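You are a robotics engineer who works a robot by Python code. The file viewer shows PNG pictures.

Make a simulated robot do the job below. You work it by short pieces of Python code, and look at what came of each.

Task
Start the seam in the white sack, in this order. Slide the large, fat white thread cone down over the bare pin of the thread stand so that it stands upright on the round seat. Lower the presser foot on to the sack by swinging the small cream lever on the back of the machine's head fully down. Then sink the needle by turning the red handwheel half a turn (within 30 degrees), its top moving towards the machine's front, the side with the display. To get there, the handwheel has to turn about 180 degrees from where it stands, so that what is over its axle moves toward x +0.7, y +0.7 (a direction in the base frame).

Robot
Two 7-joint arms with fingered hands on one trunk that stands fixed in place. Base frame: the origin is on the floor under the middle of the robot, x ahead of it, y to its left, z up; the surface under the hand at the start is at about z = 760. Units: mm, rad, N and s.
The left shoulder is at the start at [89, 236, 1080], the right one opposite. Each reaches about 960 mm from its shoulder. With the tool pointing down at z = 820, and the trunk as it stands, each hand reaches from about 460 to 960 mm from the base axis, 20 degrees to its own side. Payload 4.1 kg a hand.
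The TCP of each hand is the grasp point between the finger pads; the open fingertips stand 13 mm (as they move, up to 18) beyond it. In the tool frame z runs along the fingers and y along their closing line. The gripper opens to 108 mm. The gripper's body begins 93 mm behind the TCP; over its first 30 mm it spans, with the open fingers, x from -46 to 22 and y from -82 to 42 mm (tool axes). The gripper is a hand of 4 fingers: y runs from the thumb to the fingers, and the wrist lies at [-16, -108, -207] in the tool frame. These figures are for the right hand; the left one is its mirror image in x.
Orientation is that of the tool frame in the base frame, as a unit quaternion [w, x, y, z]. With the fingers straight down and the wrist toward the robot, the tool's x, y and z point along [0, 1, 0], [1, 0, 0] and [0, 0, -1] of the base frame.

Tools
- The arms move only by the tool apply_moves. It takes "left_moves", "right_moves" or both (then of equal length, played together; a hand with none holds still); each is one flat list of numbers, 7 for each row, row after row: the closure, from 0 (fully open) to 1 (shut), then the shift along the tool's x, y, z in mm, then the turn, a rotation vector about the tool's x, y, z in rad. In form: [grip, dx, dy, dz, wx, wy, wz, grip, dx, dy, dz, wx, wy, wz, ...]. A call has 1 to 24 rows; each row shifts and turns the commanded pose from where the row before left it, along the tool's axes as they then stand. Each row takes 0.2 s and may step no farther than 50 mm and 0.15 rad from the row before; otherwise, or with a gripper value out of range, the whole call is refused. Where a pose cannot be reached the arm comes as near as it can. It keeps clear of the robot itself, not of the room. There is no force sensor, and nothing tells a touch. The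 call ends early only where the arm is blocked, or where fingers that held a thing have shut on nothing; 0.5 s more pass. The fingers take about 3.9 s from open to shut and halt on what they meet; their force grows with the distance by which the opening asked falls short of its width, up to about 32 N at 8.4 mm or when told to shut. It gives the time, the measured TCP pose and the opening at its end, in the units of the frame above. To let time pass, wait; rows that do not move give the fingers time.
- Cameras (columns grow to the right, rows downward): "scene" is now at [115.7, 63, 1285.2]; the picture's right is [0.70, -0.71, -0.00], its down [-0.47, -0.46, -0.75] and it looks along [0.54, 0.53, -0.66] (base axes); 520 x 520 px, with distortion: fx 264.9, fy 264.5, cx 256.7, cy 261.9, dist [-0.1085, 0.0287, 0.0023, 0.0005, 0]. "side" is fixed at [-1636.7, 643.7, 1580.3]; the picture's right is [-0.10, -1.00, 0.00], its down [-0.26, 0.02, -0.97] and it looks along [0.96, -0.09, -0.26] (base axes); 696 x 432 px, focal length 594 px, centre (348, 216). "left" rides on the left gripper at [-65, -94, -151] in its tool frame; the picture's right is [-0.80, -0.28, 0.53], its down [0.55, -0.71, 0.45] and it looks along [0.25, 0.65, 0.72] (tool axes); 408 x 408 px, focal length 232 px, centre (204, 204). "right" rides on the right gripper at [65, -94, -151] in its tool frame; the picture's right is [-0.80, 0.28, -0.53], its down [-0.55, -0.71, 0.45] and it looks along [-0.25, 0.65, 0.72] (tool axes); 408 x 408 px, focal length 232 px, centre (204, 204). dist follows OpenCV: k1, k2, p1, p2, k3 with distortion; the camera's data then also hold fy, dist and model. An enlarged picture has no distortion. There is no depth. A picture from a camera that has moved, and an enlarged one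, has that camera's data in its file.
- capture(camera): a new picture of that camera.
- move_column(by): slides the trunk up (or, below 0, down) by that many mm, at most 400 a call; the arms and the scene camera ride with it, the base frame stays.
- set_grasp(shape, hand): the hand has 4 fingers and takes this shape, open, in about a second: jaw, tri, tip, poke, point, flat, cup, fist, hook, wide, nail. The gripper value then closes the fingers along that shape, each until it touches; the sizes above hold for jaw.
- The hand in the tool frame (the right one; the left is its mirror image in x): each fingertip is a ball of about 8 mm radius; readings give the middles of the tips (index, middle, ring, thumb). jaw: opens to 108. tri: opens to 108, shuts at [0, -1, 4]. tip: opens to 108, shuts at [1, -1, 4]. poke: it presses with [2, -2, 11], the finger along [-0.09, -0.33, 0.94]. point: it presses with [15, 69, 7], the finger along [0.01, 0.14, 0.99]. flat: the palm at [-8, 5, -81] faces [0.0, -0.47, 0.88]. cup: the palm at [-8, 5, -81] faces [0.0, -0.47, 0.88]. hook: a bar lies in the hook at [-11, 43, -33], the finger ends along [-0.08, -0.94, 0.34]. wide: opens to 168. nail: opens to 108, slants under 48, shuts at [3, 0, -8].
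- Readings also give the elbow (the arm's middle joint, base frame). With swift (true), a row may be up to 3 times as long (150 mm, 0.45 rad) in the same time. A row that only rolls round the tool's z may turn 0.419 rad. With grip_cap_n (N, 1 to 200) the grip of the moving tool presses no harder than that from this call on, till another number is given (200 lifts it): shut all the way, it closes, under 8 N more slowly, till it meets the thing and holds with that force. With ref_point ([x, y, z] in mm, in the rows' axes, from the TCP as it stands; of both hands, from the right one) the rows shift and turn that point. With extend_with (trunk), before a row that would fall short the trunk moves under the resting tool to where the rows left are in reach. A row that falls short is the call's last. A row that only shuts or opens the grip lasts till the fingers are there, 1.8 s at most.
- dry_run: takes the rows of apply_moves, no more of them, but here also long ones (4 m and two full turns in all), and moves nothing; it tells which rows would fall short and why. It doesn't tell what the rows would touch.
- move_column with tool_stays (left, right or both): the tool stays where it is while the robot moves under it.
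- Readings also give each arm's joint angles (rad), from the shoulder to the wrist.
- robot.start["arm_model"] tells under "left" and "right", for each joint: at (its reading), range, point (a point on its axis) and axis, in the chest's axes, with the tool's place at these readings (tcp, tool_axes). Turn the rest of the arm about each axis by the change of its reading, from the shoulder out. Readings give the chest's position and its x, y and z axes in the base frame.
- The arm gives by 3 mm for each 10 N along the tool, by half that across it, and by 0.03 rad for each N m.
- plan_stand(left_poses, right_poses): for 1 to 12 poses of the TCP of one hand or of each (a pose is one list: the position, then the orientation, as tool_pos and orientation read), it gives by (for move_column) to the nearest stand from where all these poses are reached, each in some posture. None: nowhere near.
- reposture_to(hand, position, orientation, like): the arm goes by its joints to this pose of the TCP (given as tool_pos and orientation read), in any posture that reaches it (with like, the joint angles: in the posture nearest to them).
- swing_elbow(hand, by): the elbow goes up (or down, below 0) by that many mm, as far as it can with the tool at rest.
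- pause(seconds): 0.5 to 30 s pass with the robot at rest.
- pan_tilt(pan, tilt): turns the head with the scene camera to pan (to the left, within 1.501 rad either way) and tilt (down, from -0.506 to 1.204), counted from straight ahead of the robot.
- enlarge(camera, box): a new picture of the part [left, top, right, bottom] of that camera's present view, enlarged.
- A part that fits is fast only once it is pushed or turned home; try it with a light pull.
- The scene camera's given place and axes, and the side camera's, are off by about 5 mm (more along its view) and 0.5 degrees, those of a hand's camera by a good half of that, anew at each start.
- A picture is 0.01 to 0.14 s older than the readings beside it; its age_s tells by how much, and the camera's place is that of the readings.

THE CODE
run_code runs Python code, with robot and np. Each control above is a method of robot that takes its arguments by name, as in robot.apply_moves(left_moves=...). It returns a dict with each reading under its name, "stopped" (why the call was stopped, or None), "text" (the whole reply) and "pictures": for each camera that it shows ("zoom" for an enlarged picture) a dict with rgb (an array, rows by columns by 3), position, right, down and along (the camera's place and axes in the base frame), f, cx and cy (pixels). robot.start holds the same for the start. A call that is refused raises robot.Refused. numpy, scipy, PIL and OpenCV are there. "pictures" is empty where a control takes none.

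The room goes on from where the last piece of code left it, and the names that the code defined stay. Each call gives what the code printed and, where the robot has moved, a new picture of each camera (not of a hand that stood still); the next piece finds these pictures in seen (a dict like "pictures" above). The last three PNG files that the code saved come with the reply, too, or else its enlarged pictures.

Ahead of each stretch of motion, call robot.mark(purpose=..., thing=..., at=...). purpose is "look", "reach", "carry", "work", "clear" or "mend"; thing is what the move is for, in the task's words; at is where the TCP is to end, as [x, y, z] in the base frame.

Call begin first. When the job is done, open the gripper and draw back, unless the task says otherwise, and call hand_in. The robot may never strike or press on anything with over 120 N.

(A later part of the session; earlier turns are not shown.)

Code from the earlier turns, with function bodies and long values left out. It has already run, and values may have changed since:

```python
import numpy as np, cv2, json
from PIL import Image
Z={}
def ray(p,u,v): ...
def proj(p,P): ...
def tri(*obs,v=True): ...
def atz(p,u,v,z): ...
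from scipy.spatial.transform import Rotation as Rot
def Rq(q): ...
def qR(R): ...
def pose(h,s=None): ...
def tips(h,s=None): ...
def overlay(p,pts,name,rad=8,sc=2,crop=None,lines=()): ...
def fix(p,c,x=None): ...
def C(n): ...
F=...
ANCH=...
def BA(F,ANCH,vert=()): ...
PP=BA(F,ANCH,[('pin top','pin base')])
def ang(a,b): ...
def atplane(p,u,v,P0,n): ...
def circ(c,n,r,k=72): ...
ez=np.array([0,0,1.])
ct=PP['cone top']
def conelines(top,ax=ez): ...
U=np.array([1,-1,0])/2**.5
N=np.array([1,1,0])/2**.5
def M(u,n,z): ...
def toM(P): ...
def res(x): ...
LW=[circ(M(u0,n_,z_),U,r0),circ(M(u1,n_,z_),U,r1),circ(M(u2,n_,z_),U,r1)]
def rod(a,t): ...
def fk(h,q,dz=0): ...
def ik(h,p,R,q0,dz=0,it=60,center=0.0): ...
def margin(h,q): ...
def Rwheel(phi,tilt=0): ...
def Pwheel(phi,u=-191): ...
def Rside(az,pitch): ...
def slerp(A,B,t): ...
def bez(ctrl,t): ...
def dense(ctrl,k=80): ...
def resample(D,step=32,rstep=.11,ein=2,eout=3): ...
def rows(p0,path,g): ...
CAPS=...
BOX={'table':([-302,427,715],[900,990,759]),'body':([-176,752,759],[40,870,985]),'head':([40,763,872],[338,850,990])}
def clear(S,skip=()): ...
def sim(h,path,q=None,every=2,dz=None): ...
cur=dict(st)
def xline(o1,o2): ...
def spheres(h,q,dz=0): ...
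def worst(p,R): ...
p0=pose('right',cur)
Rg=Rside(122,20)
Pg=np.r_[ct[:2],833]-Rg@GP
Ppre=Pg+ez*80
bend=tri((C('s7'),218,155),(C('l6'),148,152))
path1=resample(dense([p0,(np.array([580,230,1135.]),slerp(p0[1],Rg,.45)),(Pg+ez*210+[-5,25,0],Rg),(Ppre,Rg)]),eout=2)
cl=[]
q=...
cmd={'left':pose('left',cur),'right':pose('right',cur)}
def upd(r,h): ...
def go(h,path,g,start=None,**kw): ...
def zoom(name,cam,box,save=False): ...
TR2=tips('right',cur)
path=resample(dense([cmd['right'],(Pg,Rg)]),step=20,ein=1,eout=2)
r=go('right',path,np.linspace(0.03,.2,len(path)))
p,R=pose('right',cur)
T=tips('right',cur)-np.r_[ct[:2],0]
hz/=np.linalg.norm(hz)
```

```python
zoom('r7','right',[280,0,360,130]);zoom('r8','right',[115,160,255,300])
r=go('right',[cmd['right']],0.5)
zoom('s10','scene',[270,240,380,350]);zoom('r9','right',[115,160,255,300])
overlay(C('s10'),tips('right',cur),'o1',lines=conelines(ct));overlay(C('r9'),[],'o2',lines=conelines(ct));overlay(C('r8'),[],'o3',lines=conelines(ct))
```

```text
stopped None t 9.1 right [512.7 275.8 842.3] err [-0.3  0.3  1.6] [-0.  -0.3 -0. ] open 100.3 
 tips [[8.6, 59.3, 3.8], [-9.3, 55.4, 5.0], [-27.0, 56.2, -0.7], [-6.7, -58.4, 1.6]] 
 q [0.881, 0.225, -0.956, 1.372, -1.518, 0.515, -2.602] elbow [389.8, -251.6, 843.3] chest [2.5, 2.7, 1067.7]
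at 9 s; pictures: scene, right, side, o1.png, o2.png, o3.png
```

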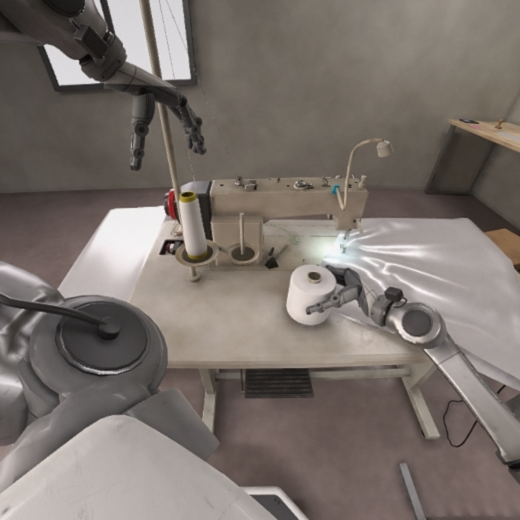

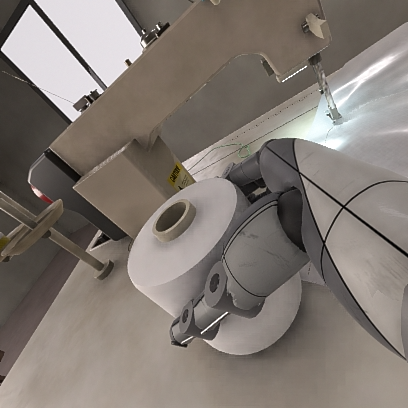

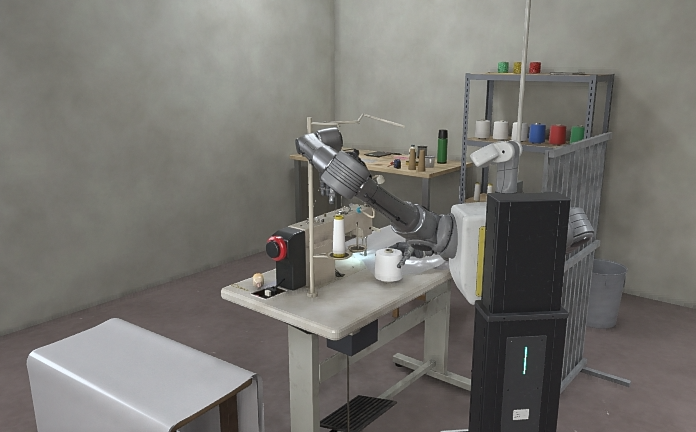

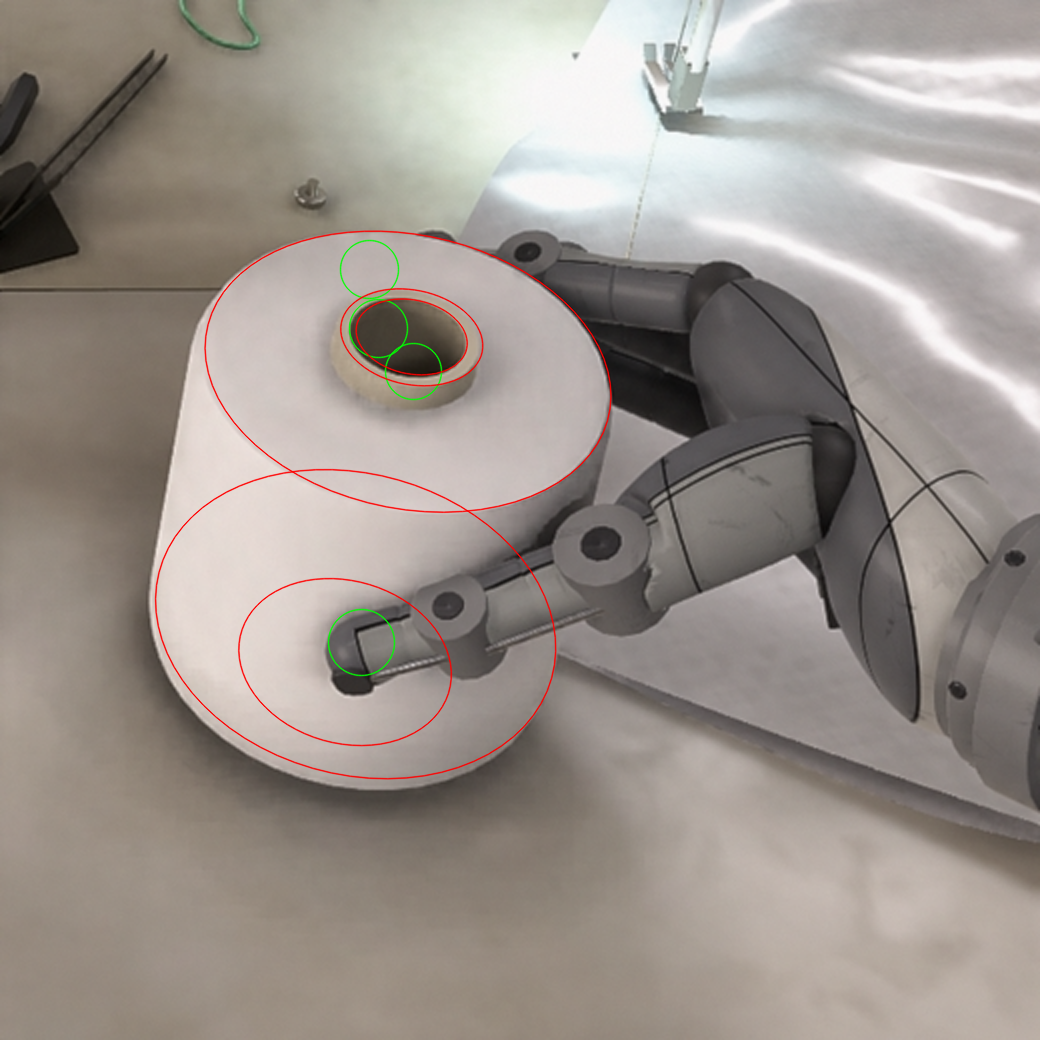

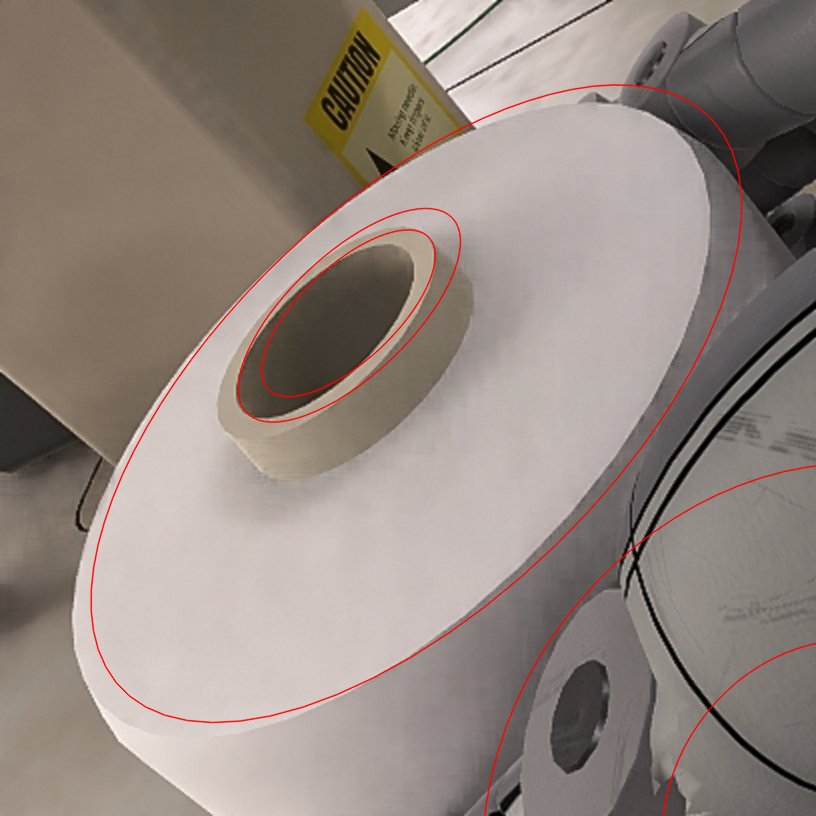

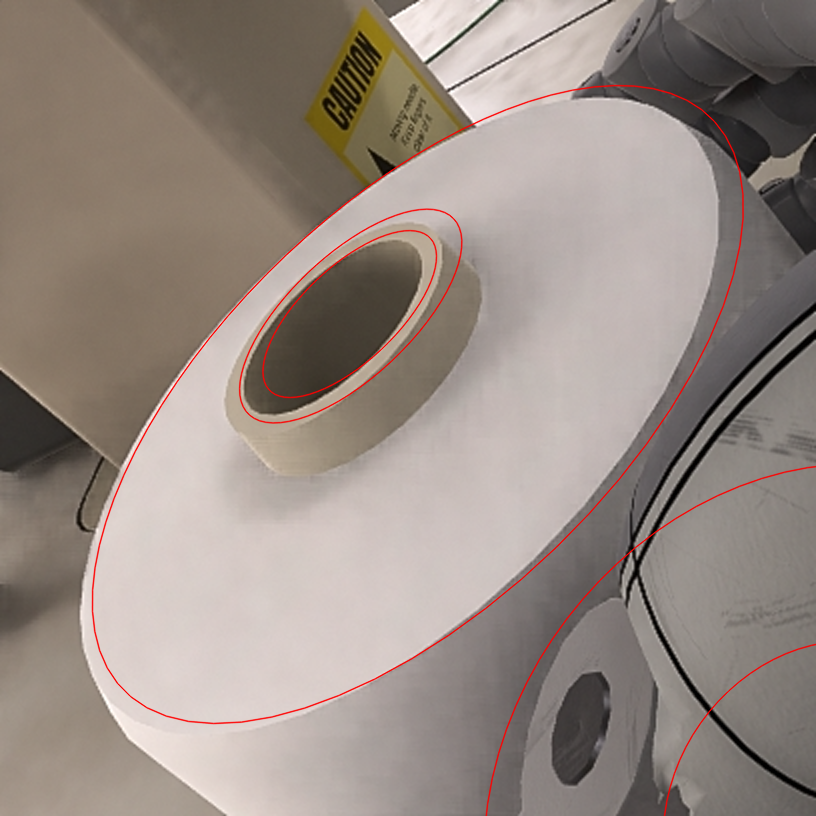

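```python
pg,Rgm=pose('right',cur)
ct1=ct+np.array([-1.2,0.2,0]);ct_tool=Rgm.T@(ct1-pg)
Rp=Rside(122,20)
Pa=PP['pin top']+ez*(123+18)-Rp@ct_tool;lift=Pa[2]-Pg[2]
dxy=(Pa-Pg)*[1,1,0]
path2=resample(dense([(Pg,Rg),(Pg+ez*lift*.6,Rg),(Pg+ez*(lift+20)+dxy*.2,Rg),(Pg+ez*(lift+12)+dxy*.25,Rg),(Pa,Rp)]),step=26,ein=3,eout=3)
q=np.array(cur['right_joint angles'])
for a in path2:
    q,e=ik('right',*a,q);c=a[0]+a[1]@ct_tool;print(round(np.linalg.norm(c[:2]-PP['pin top'][:2])),round(c[2]-123),clear(spheres('right',q)),end='|')
def hole(p):
    g=cv2.GaussianBlur(p['rgb'].astype(np.float32).mean(2),(0,0),1)[195:245,150:200];m=g<(g.max()+g.min())/2*.85
    y,x=np.nonzero(m);return np.array([x.mean(),y.mean(),m.sum()])
h0=hole(seen['right'])
robot.mark(purpose='carry',thing='large white thread cone',at=(Pa-ez*118).tolist())
r=go('right',path2[:4],.5)
h1=hole(robot.capture(camera='right')['pictures']['right']);print(h0,h1)
if r['stopped'] is None and np.linalg.norm(h1[:2]-h0[:2])<3.5:
    r=go('right',resample(path2[3:],step=28,ein=1,eout=3),.5)
    print(hole(robot.capture(camera='right')['pictures']['right']))
```

```text
161 763 ('table', 51)|161 776 ('table', 63)|161 794 ('fence', 79)|160 819 ('fence', 71)|158 844 ('fence', 65)|156 869 ('fence', 60)|154 894 ('fence', 56)|151 918 ('fence', 54)|147 943 ('fence', 53)|141 967 ('fence', 53)|135 991 ('fence', 55)|125 1014 ('fence', 60)|109 1033 ('fence', 68)|87 1043 ('fence', 82)|62 1045 ('arm3b', 92)|37 1044 ('arm3b', 90)|19 1042 ('pin', 88)|6 1041 ('pin', 84)|0 1040 ('pin', 83)|stopped None t 10.4 right [510.7 275.7 904.2] err [-1.4 -1.1  1.4] [ 0.  -0.3  0.1] open 99.7 
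 tips [[9.0, 56.7, 4.9], [-9.3, 55.4, 5.0], [-27.1, 55.0, 0.5], [-7.6, -60.3, 2.6]] 
 q [0.99, 0.271, -0.934, 1.459, -1.604, 0.55, -2.377] elbow [418.7, -257.8, 884.4] chest [2.9, 3.1, 1069.2]
[ 24.418  22.726 680.   ] [ 24.757  24.288 758.   ]
stopped None t 13.8 right [ 421.7  409.3 1125. ] err [-0.   0.6  1.3] [-0.  -0.2 -0.1] open 98.7 
 tips [[10.2, 55.1, 5.2], [-10.0, 53.9, 5.1], [-26.8, 54.6, 1.1], [-7.0, -60.5, 0.7]] 
 q [1.559, 0.106, -0.885, 1.421, -1.881, 0.658, -1.623] elbow [463.5, -131.8, 1074.2] chest [3.4, 3.0, 1068.4]
[  20.119   23.296 1122.   ]
at 14 s; pictures: scene, right, side
```

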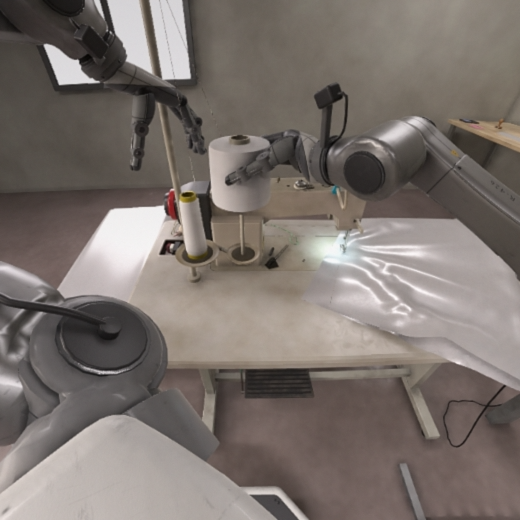

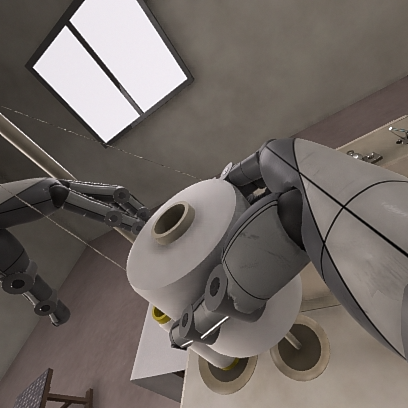

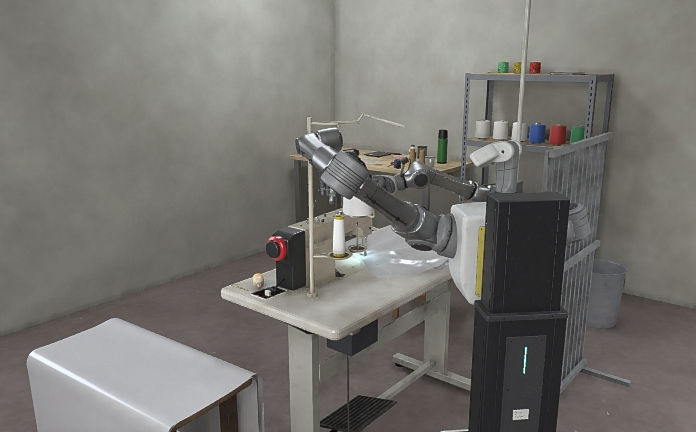

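```python
def conelines(top,ax=ez):
    return [circ(top,ax,17),circ(top,ax,13.3),circ(top-9*ax,ax,49),circ(top-107*ax,ax,54),circ(top-123*ax,ax,29)]
pin=[np.array([PP['pin top'],PP['pin base']]),circ(PP['pin base'],ez,25.5)]
top=PP['pin top']+ez*141
zoom('s11','scene',[170,125,315,270]);zoom('d11','side',[325,188,395,260]);zoom('l7','left',[180,85,345,250])
for n,o in(('s11','o1'),('d11','o2'),('l7','o3')): overlay(C(n),[],o,lines=conelines(top)+pin)
```

```text
at 14 s; pictures: o1.png, o2.png, o3.png
```

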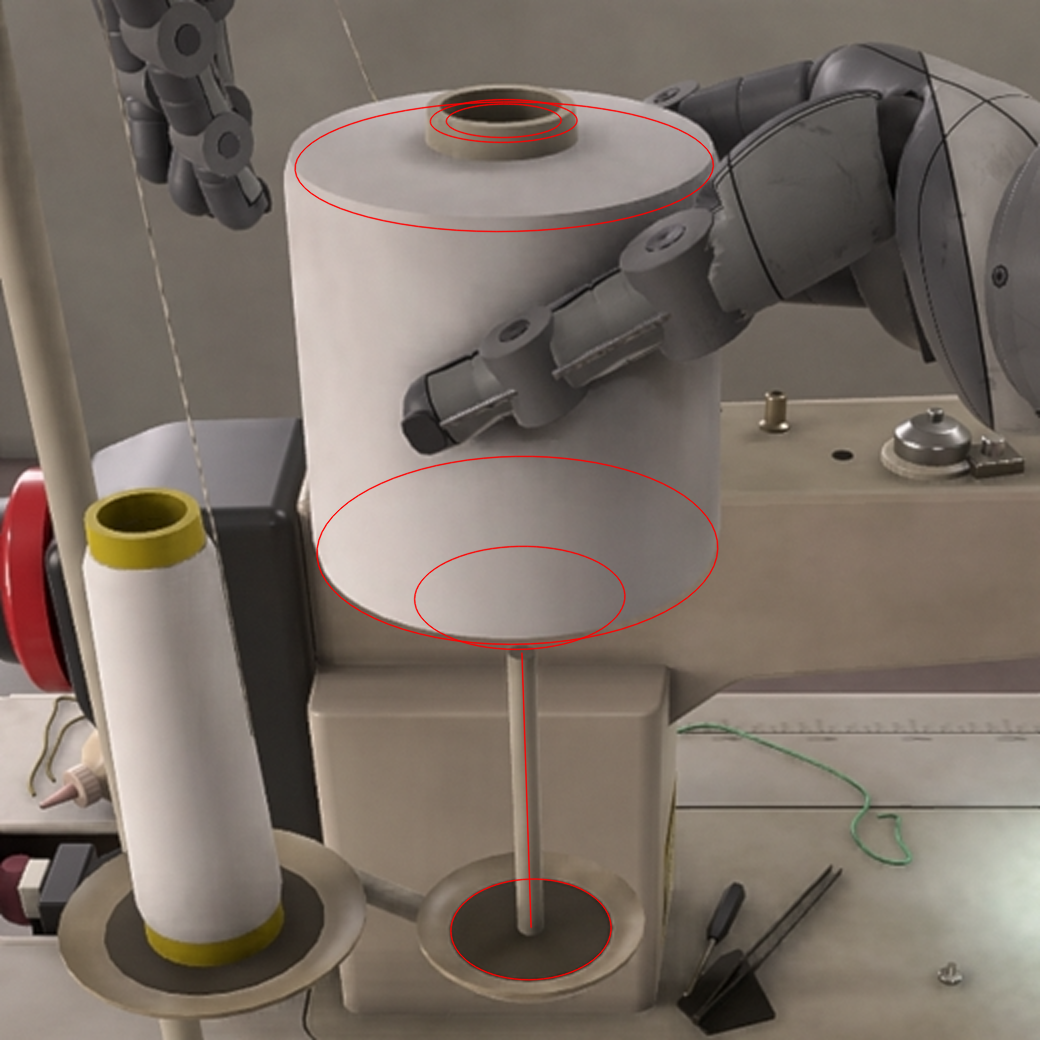

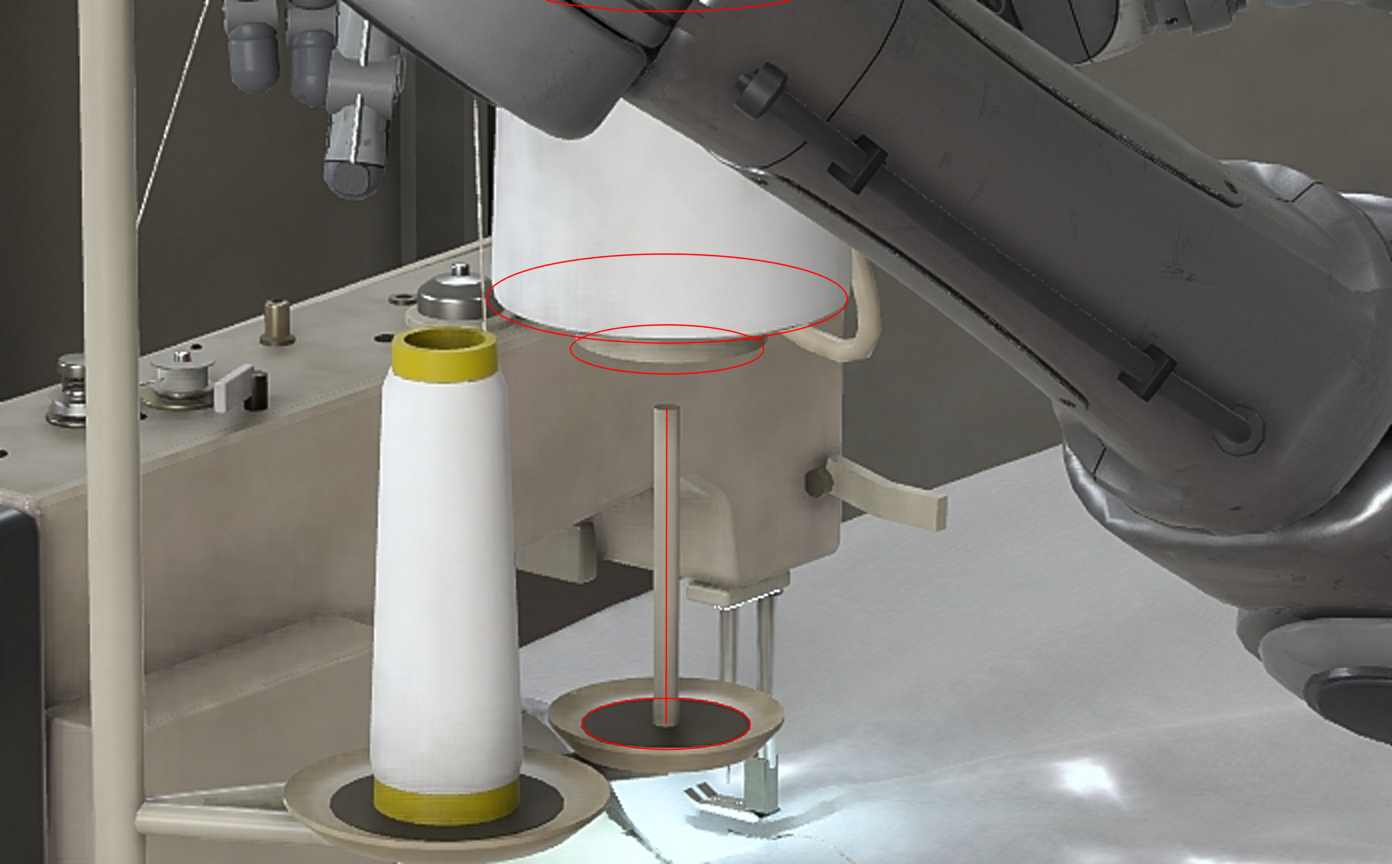

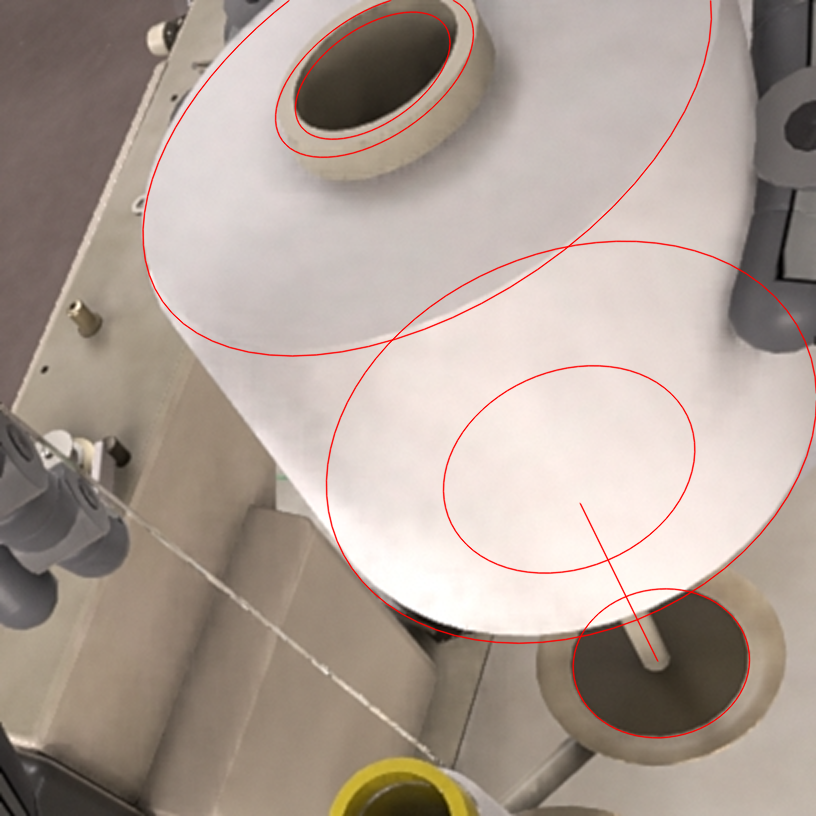

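```python
Pd=cmd['right'][0]+np.array([0.8,0.9,-121])
path=resample(dense([cmd['right'],(Pd,Rp)]),step=14,ein=1,eout=4)
r=go('right',path,.5)
top=PP['pin base']+ez*123
zoom('s12','scene',[170,150,315,295]);zoom('d12','side',[325,200,395,272]);zoom('r10','right',[115,160,255,300])
for n,o in(('s12','o1'),('d12','o2'),('r10','o3')): overlay(C(n),[],o,lines=conelines(top))
```

```text
stopped None t 16.7 right [ 421.2  410.  1003.4] err [-1.3  0.4  0.7] [ 0.1 -0.3  0. ] open 98.8 
 tips [[10.2, 55.1, 5.2], [-10.0, 53.9, 5.1], [-26.8, 54.6, 1.1], [-7.0, -60.5, 0.7]] 
 q [1.36, 0.075, -1.011, 1.454, -2.028, 0.539, -1.644] elbow [455.5, -146.6, 995.8] chest [3.3, 3.1, 1068.1]
at 17 s; pictures: scene, right, side, o1.png, o2.png, o3.png
```

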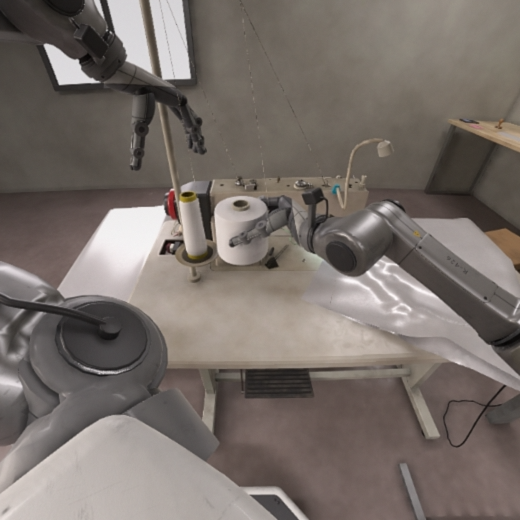

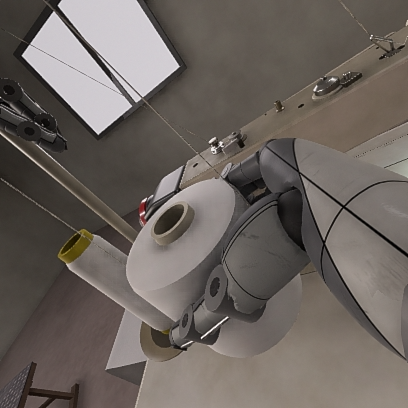

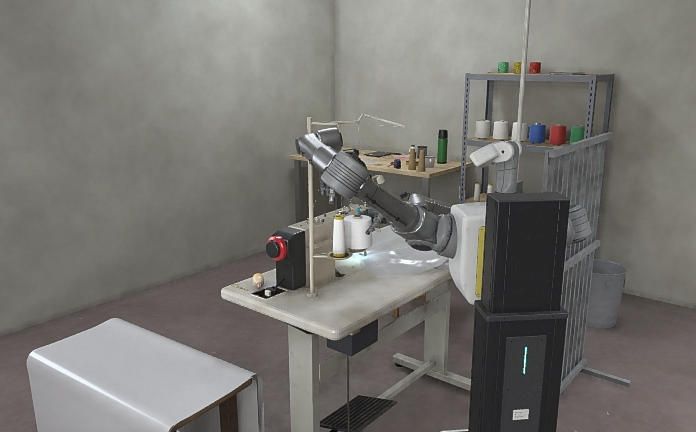

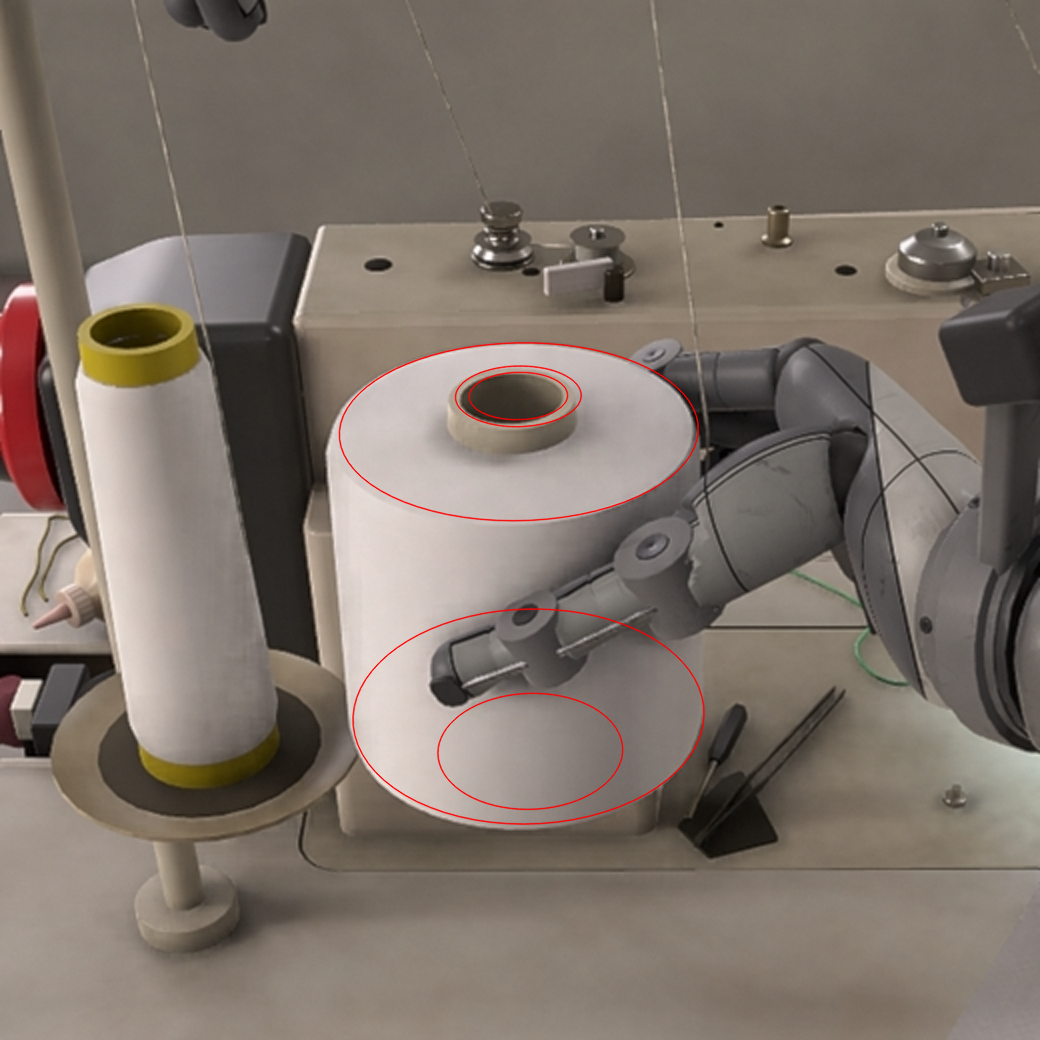

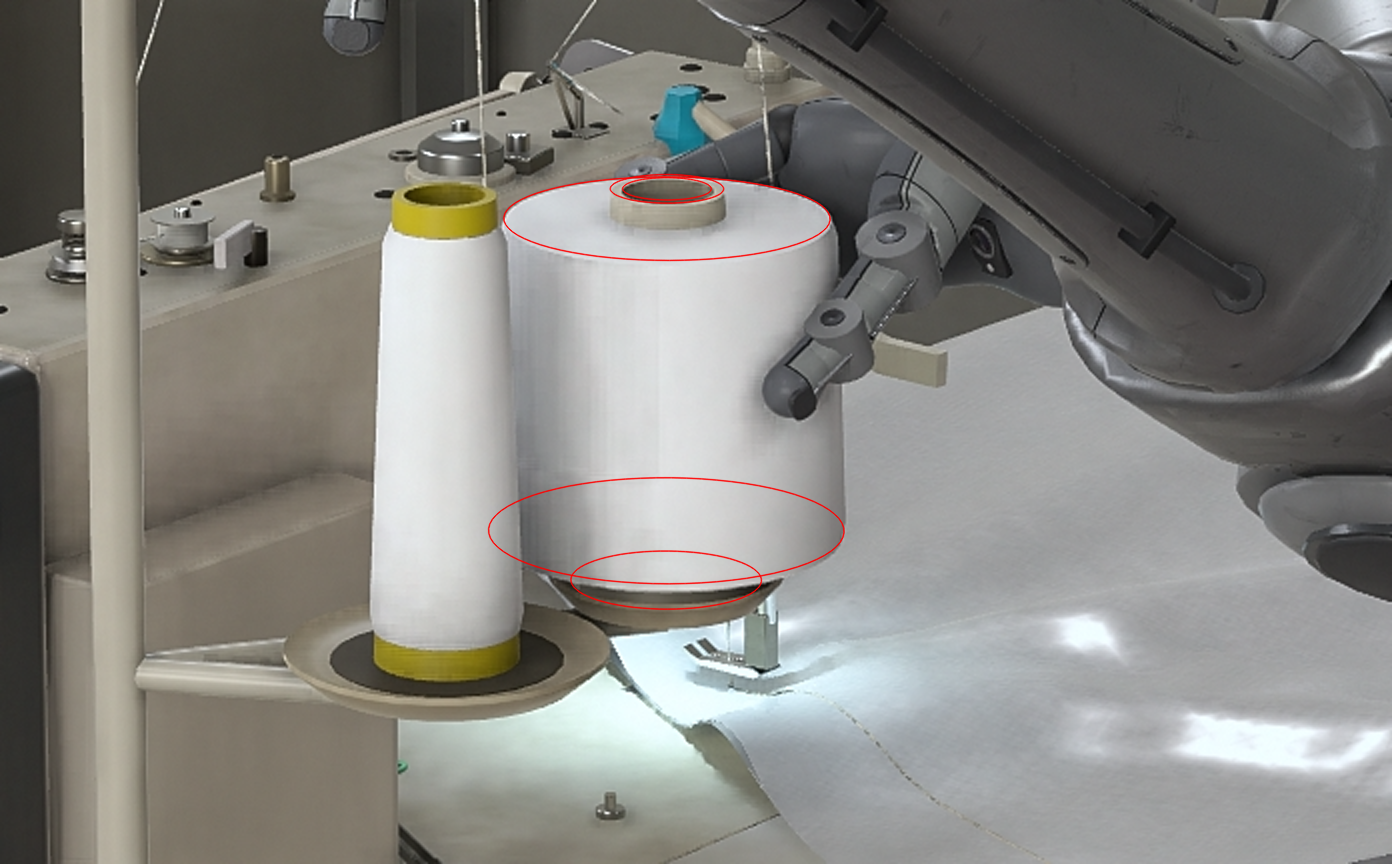

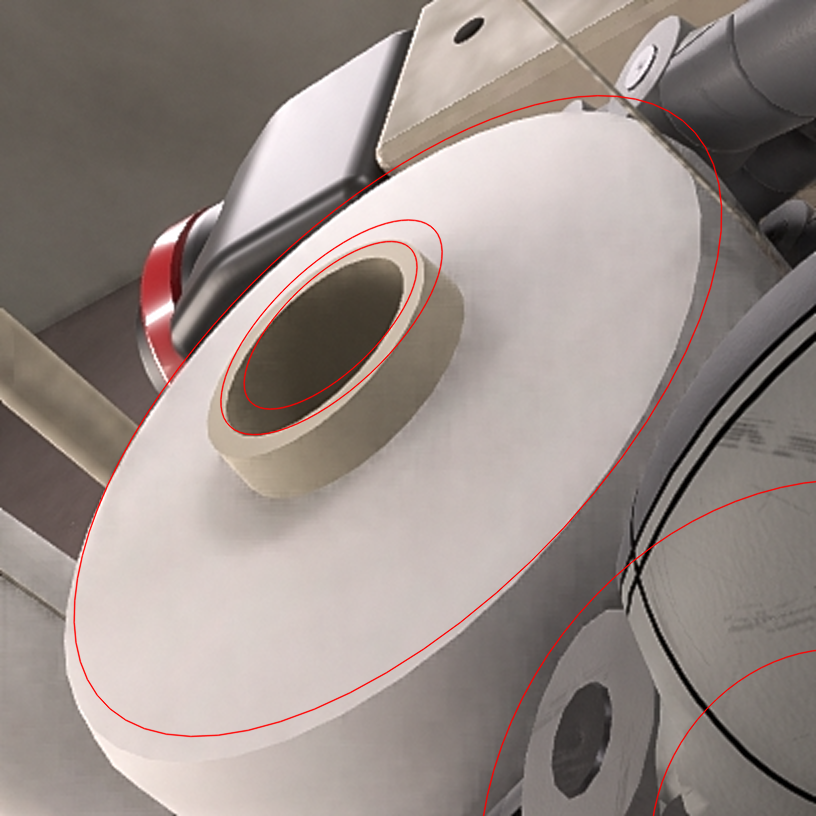

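```python
F['lever tip'].append(('r5',215.5,172));F['lever tipb'].append(('r5',230.5,220.5));F['cone top'].append(('r8',167.2,158.3))
F['lever tip2']=[('s5',392,262.5),('l5',264,163.5),('r5',245,155.5)]
F['lever root']=[('s5',323,148),('r5',138,89.5)]
F['lever root2']=[('s5',344,148),('r5',165,74)]
F['lever bend']=[('s5',343,211),('r5',178,139.5),('l5',201,185)]
ANCH+=[('s8',213.5,70,TR2[0]),('s8',218,99,TR2[1]),('s8',231,127,TR2[2])]
PP=BA(F,ANCH,[('pin top','pin base')])
for k in PP: print(k,toM(PP[k]).round(1))
overlay(C('r7'),[PP[k] for k in PP if 'lever' in k],'o1',rad=.7)
overlay(C('r5'),[PP[k] for k in PP if 'lever' in k],'o2',rad=.7)
overlay(C('r10'),[],'o3',lines=LW)
```

```text
scene [ 0.618  0.151 -0.266] [-3.286 -5.779  5.91 ]
side [0.342 0.065 0.162] [ 0.333 -4.52   4.525]
left [-0.161 -0.209  0.251] [-1.984 -1.754  1.417]
right [-0.071 -0.053  0.028] [-0.637  0.896  1.016]
rms 0.4802829448682734 max 1.541319358766891
pin top [ 421.5  406.9 1022.6] [0.6 0.5 0.6]
pin base [421.4 407.  922.9] [0.6 0.5 0.7]
cone top [512.8 274.2 882.5] [0.6 0.6 0.6]
ycone top [ 352.4  479.3 1063.6] [0.7 0.6 0.6]
lever tip [727.4 277.  902.8] [1.3 0.6 0.8]
lever tipb [727.9 277.3 891. ] [1.3 0.6 0.8]
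lever pivot [757.8 314.9 901.7] [1.7 0.6 1. ]
knob [ 785.4  329.6 1020.4] [1.9 0.7 0.9]
screw [663.4 397.9 762.6] [1.4 0.7 1.1]
blue [ 714.1  367.2 1003.5] [1.5 0.6 0.8]
hole [533.7 607.7 982.7] [1.  0.8 0.8]
hole2 [802.5 354.4 989.4] [1.9 0.6 0.9]
hole3 [761.4 351.  988.2] [1.7 0.6 0.8]
hole4 [651.6 474.  985.5] [1.3 0.6 0.8]
lever tip2 [731.8 273.1 902.7] [1.4 0.6 0.9]
lever root [760.2 310.1 909.4] [3.  1.6 1.7]
lever root2 [765.1 306.2 909. ] [3.1 1.6 1.7]
lever bend [744.4 293.9 903.2] [1.5 0.6 0.9]
pin top [  10.3  585.7 1022.6]
pin base [ 10.2 585.7 922.9]
cone top [168.7 556.5 882.5]
ycone top [ -89.8  588.1 1063.6]
lever tip [318.5 710.3 902.8]
lever tipb [318.7 710.8 891. ]
lever pivot [313.2 758.5 901.7]
knob [ 322.3  788.4 1020.4]
screw [187.7 750.5 762.6]
blue [ 245.2  764.6 1003.5]
hole [-52.3 807.1 982.7]
hole2 [316.9 818.  989.4]
hole3 [290.2 786.6 988.2]
hole4 [125.6 796.  985.5]
lever tip2 [324.3 710.5 902.7]
lever root [318.3 756.8 909.4]
lever root2 [324.5 757.5 909. ]
lever bend [318.5 734.2 903.2]
at 17 s; pictures: o1.png, o2.png, o3.png
```

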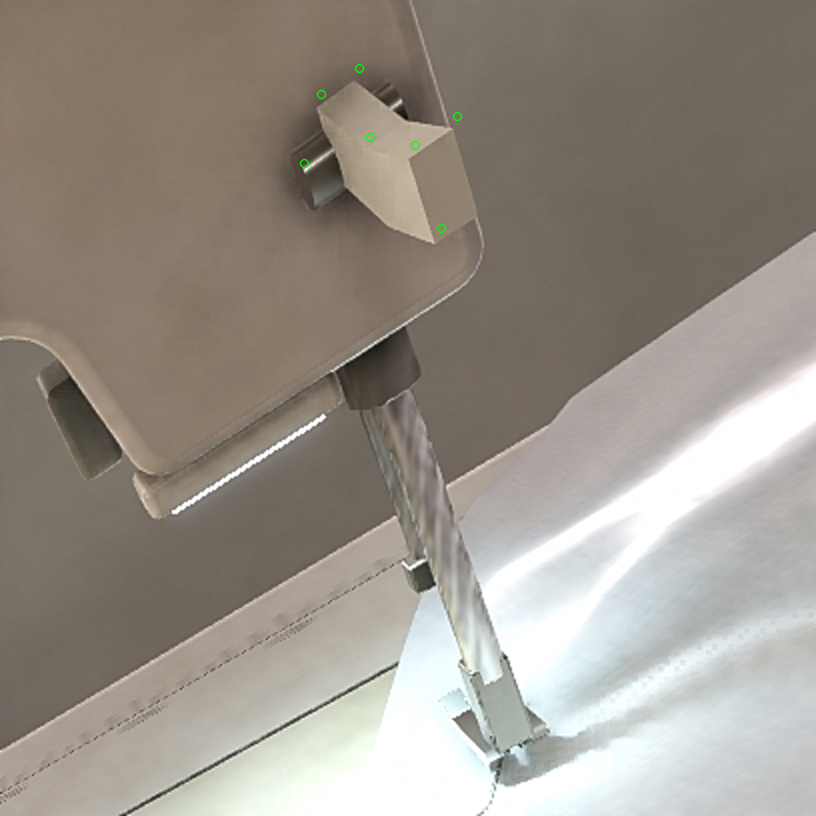

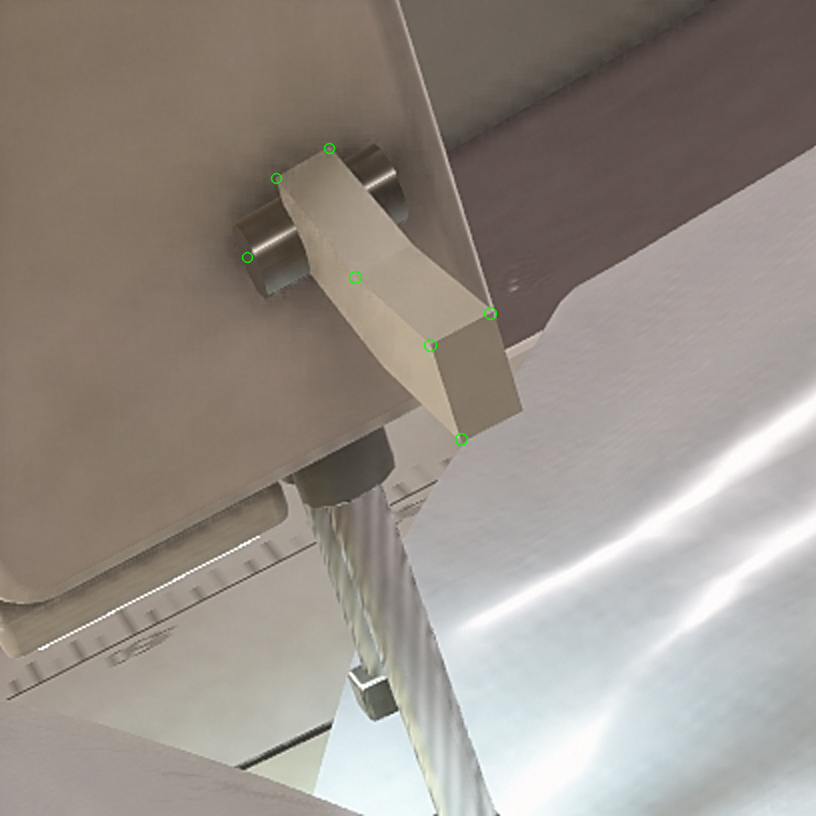

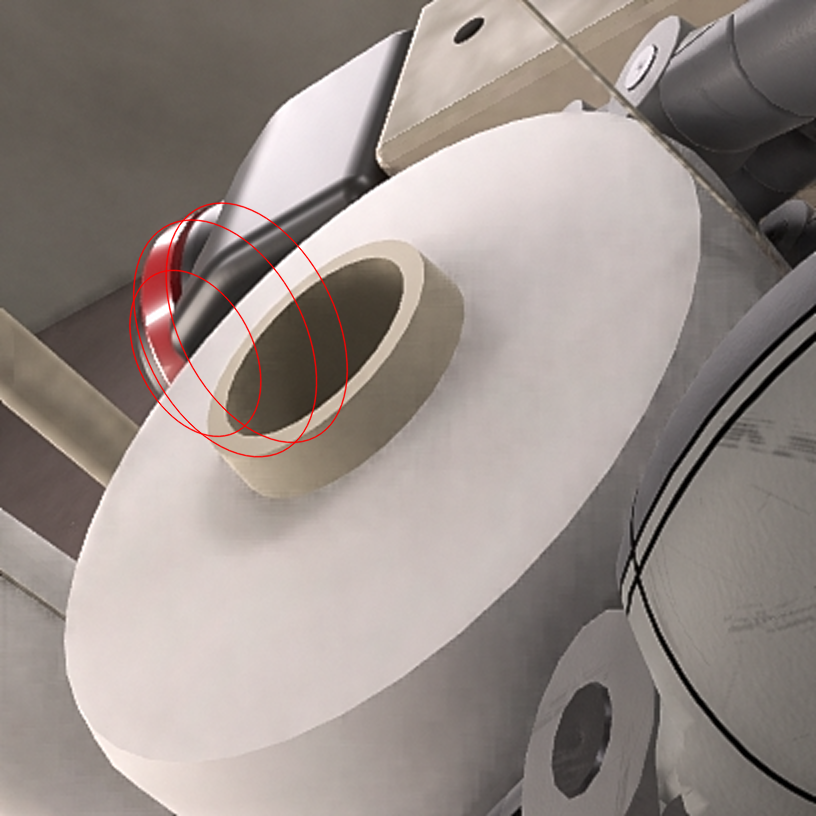

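```python
LU,LN,LZ=321.5,758.5,901.5
def arc(al,r=40,h=9.3,u=LU-2):
    a=np.radians(al);return M(u,LN-(r*np.cos(a)+h*np.sin(a)),LZ-r*np.sin(a)+h*np.cos(a))
BOX['head']=([40,761,870],[338,850,990]);BOX['sack']=([200,380,715],[900,990,778])
CAPS['cone']=(PP['pin base']+ez*30,PP['pin base']+ez*105,55)
tipP=np.array([15,68,-1.])
for az in(100,110,120):
  for pitch in(15,25,35):
    for roll in(0,15):
        R=Rside(az,pitch)@rod([0,0,1],np.radians(-roll));q=np.array(cur['right_joint angles']);o=[]
        for a in resample(dense([cmd['right'],(arc(-15)-R@tipP,R)],20)): q,e=ik('right',*a,q)
        for al in(0,45,90):
            a=(arc(al)-R@tipP,R);q,e=ik('right',*a,q);o.append((round(e,3),round(margin('right',q),2),clear(spheres('right',q)[:-20]),worst(*a)))
        print(az,pitch,roll,R[2,1].round(2),o,q.round(2))
```

```text
100 15 0 0.0 [(np.float64(0.0), 0.68, ('fence', 66), 108), (np.float64(0.0), 0.56, ('sack', 37), 118), (np.float64(0.0), 0.25, ('sack', 5), 143)] [ 1.    0.08 -0.89  0.91 -1.33  0.28 -2.75]
100 15 15 0.25 [(np.float64(0.277), 0.04, ('sack', -24), 117), (np.float64(0.085), 0.04, ('sack', 0), 129), (np.float64(0.15), 0.04, ('sack', -5), 159)] [ 0.92  0.13 -0.87  1.04 -1.37  0.22 -2.97]
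100 25 0 0.0 [(np.float64(0.0), 0.71, ('fence', 56), 107), (np.float64(0.0), 0.68, ('fence', 66), 115), (np.float64(0.0), 0.59, ('sack', 62), 139)] [ 1.18  0.19 -1.09  0.96 -1.6   0.29 -2.29]
100 25 15 0.23 [(np.float64(0.0), 0.2, ('sack', 60), 108), (np.float64(0.0), 0.0, ('sack', 20), 119), (np.float64(0.292), 0.0, ('sack', -30), 145)] [ 0.97  0.14 -0.91  0.84 -1.34  0.31 -3.  ]
100 35 0 0.0 [(np.float64(0.0), 0.72, ('fence', 56), 111), (np.float64(0.0), 0.69, ('fence', 64), 118), (np.float64(0.0), 0.61, ('head', 77), 141)] [ 1.27  0.21 -1.11  0.99 -1.85  0.45 -2.05]
100 35 15 0.21 [(np.float64(0.0), 0.56, ('fence', 55), 106), (np.float64(0.0), 0.41, ('fence', 68), 114), (np.float64(0.0), 0.14, ('sack', 53), 139)] [ 1.13  0.16 -1.02  0.9  -1.43  0.33 -2.86]
110 15 0 0.0 [(np.float64(0.0), 0.19, ('sack', 52), 110), (np.float64(0.0), 0.06, ('sack', 17), 121), (np.float64(0.25), 0.06, ('sack', -36), 150)] [ 0.96  0.06 -0.78  0.74 -1.23  0.55 -2.94]
110 15 15 0.25 [(np.float64(0.135), 0.03, ('sack', 30), 124), (np.float64(0.181), 0.03, ('sack', 16), 139), (np.float64(0.243), 0.03, ('sack', 16), 179)] [ 0.86 -0.01 -0.43  0.96 -1.65  0.68 -2.98]
110 25 0 0.0 [(np.float64(0.0), 0.39, ('fence', 73), 107), (np.float64(0.0), 0.28, ('sack', 66), 116), (np.float64(0.0), 0.1, ('sack', 41), 143)] [ 1.09  0.09 -0.84  0.79 -1.31  0.55 -2.9 ]
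110 25 15 0.23 [(np.float64(0.473), 0.02, ('sack', 5), 114), (np.float64(0.122), 0.02, ('sack', 47), 126), (np.float64(0.189), 0.02, ('sack', 39), 160)] [ 1.03  0.21 -0.93  1.03 -1.35  0.4  -2.98]
110 35 0 0.0 [(np.float64(0.0), 0.56, ('fence', 62), 109), (np.float64(0.0), 0.48, ('fence', 73), 117), (np.float64(0.0), 0.31, ('head', 73), 143)] [ 1.2   0.15 -0.97  0.83 -1.45  0.56 -2.7 ]
110 35 15 0.21 [(np.float64(0.127), 0.01, ('sack', 82), 110), (np.float64(0.338), 0.01, ('sack', 40), 120), (np.float64(0.099), 0.01, ('sack', 62), 150)] [ 1.03  0.05 -0.62  0.88 -1.7   0.67 -3.  ]
120 15 0 0.0 [(np.float64(0.239), 0.04, ('sack', 11), 124), (np.float64(0.08), 0.04, ('sack', 33), 138), (np.float64(0.15), 0.04, ('sack', 30), 184)] [ 0.99  0.01 -0.48  0.78 -1.46  0.85 -2.96]
120 15 15 0.25 [(np.float64(0.281), 0.09, ('sack', 51), 150), (np.float64(0.314), 0.09, ('sack', 38), 174), (np.float64(0.364), 0.09, ('sack', 32), 261)] [ 0.9  -0.01 -0.43  0.95 -1.64  0.84 -2.91]
120 25 0 0.0 [(np.float64(0.0), 0.01, ('sack', 88), 119), (np.float64(0.141), 0.01, ('sack', 40), 130), (np.float64(0.196), 0.01, ('sack', 12), 169)] [ 1.03 -0.01 -0.46  0.62 -1.6   0.88 -2.99]
120 25 15 0.23 [(np.float64(0.196), 0.02, ('sack', 72), 136), (np.float64(0.242), 0.02, ('sack', 58), 154), (np.float64(0.31), 0.02, ('sack', 57), 223)] [ 0.96  0.05 -0.44  0.94 -1.66  0.88 -2.99]
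120 35 0 0.0 [(np.float64(0.0), 0.12, ('fence', 80), 118), (np.float64(0.0), 0.04, ('head', 91), 128), (np.float64(0.277), 0.04, ('sack', 29), 162)] [ 1.17  0.13 -0.91  0.62 -1.29  0.75 -2.96]
120 35 15 0.21 [(np.float64(0.18), 0.06, ('fence', 68), 129), (np.float64(0.215), 0.06, ('fence', 68), 143), (np.float64(0.277), 0.06, ('fence', 68), 193)] [ 1.17  0.26 -0.96  0.98 -1.33  0.65 -2.94]
at 17 s; pictures: none, as the robot has not moved
```

```python
Rl=Rside(110,35)
hz=Rp[:,2]*[1,1,0];hz/=np.linalg.norm(hz)
Pl0=M(LU+2,690,938)-Rl@tipP
a0=cmd['right']
path=resample(dense([a0,(a0[0]-hz*120,Rp),(Pl0-U*70-N*35+ez*5,slerp(Rp,Rl,.6)),(Pl0,Rl)]),step=30,ein=2,eout=2)
q=np.array(cur['right_joint angles']);ok=True
for a in path:
    q,e=ik('right',*a,q);S=np.r_[spheres('right',q)[:-20],[np.r_[a[0]+a[1]@t,10] for t in([8,75,-4.5],[-27,75,-8],[-9,-76,-5])]];c=clear(S);print(c,worst(*a),round(margin('right',q),2),end='|');ok&=c[1]>(30 if c[0]!='cone' else -5) and worst(*a)>80
t=robot.dry_run(right_moves=rows(a0,path+[(arc(al)-Rl@tipP,Rl) for al in(0,30,60,90)],.2))['text'];print(t,ok)
if ok and t.startswith('every'):
    robot.mark(purpose='clear',thing='large white thread cone',at=(a0[0]-hz*100).tolist())
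    go('right',[a0],.2)
    robot.mark(purpose='reach',thing='small cream presser foot lever',at=(arc(0)-Rl@tipP).tolist())
    r=go('right',path,.2)
    if r['stopped'] is None: upd(robot.set_grasp(shape='point',hand='right'),'right')
```

```text
('cone', 10) 179 0.49|('cone', 15) 164 0.53|('cone', 28) 144 0.59|('cone', 45) 127 0.64|('cone', 63) 115 0.68|('fence', 57) 105 0.71|('fence', 49) 97 0.74|('neck', 30) 92 0.76|('neck', 18) 88 0.78|('neck', 26) 86 0.79|('fence', 36) 86 0.74|('fence', 36) 86 0.71|('fence', 37) 87 0.7|every row is in reach
right fingertips at the last pose, as now bent (base frame): [[742.0, 300.0, 855.0], [744.0, 290.0, 840.0], [749.0, 277.0, 827.0], [637.0, 248.0, 843.0]] False
at 17 s; pictures: scene, side
```

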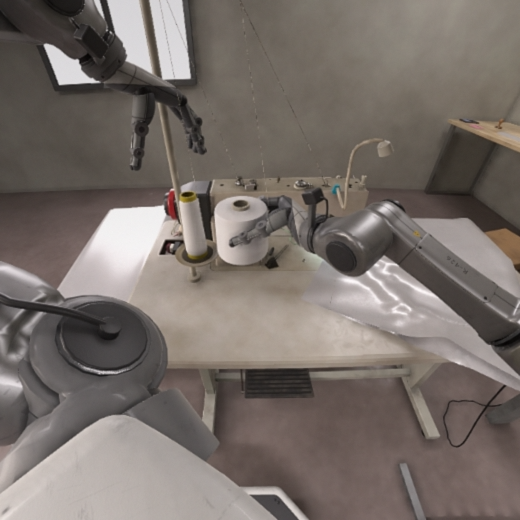

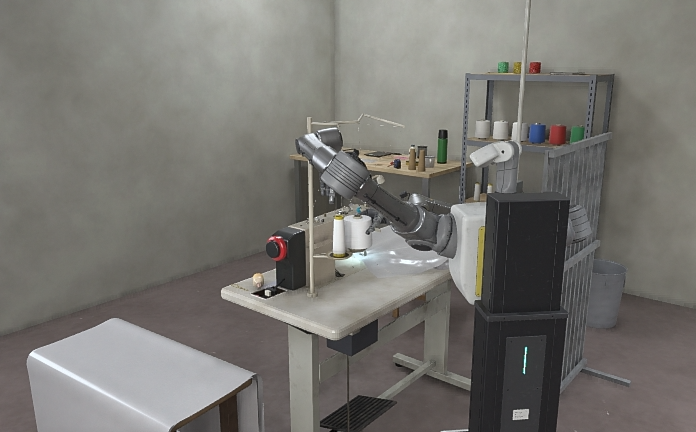

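```python
Pl0=M(LU+2,680,925)-Rl@tipP
path=resample(dense([a0,(a0[0]-hz*120-ez*15,Rp),(Pl0-U*80-N*28-ez*8,slerp(Rp,Rl,.6)),(Pl0,Rl)]),step=30,ein=2,eout=2)
q=np.array(cur['right_joint angles']);ok=True
for a in path:
    q,e=ik('right',*a,q);S=np.r_[spheres('right',q)[:-20],[np.r_[a[0]+a[1]@t,10] for t in([8,75,-4.5],[10,62,-48],[-27,75,-8],[-9,-76,-5])]];c=clear(S);print(c,worst(*a),round(margin('right',q),2),end='|');ok&=c[1]>(24 if c[0]!='cone' else -5) and worst(*a)>80
t=robot.dry_run(right_moves=rows(a0,path+[(arc(al)-Rl@tipP,Rl) for al in(0,30,60,90)],.2))['text'];print(t,ok)
if ok and t.startswith('every'):
    robot.mark(purpose='clear',thing='large white thread cone',at=(a0[0]-hz*100).tolist())
    go('right',[a0],.2)
    robot.mark(purpose='reach',thing='small cream presser foot lever',at=(arc(0)-Rl@tipP).tolist())
    r=go('right',path,.2)
    if r['stopped'] is None: upd(robot.set_grasp(shape='point',hand='right'),'right')
```

```text
('cone', 10) 179 0.49|('cone', 15) 164 0.53|('cone', 28) 144 0.59|('cone', 44) 128 0.63|('cone', 62) 116 0.67|('fence', 58) 106 0.71|('fence', 50) 98 0.74|('neck', 41) 92 0.76|('neck', 34) 88 0.78|('fence', 36) 85 0.79|('fence', 33) 83 0.76|('fence', 32) 82 0.73|('fence', 32) 82 0.72|every row is in reach
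right fingertips at the last pose, as now bent (base frame): [[742.0, 300.0, 856.0], [745.0, 290.0, 840.0], [749.0, 277.0, 828.0], [637.0, 248.0, 844.0]] True
stopped None t 19.1 right [ 420.3  408.9 1003.7] err [-2.2 -0.7  1. ] [-0.  -0.2 -0.1] open 134.2 
 tips [[9.2, 75.2, -3.7], [-9.7, 74.1, -3.1], [-27.0, 76.0, -8.8], [-8.9, -73.3, -5.5]] 
 q [1.36, 0.077, -1.011, 1.456, -2.028, 0.539, -1.644] elbow [455.5, -146.6, 995.8] chest [3.0, 2.7, 1068.2]
stopped None t 22.3 right [647.6 219.2 914. ] err [-0.7 -2.3  1.9] [-0.2  0.1 -0.2] open 134.6 
 tips [[9.2, 75.2, -3.7], [-9.7, 74.1, -3.1], [-27.0, 76.0, -8.8], [-9.3, -75.9, -4.3]] 
 q [1.258, 0.424, -1.061, 1.271, -1.614, 0.567, -2.255] elbow [459.3, -287.7, 994.0] chest [3.6, 1.7, 1068.8]
stopped None t 23.9 right [647.3 219.5 913.8] err [-1.  -2.   1.7] [-0.2  0.1 -0.2] open 0.0 
 tips [[15.5, 70.6, -0.8], [-11.3, -8.9, -54.2], [-26.8, -11.4, -60.7], [10.1, 37.2, -29.4]] 
 q [1.258, 0.422, -1.063, 1.272, -1.614, 0.567, -2.253] elbow [460.4, -285.9, 986.9] chest [3.5, 1.8, 1068.8]
at 24 s; pictures: scene, right, side
```

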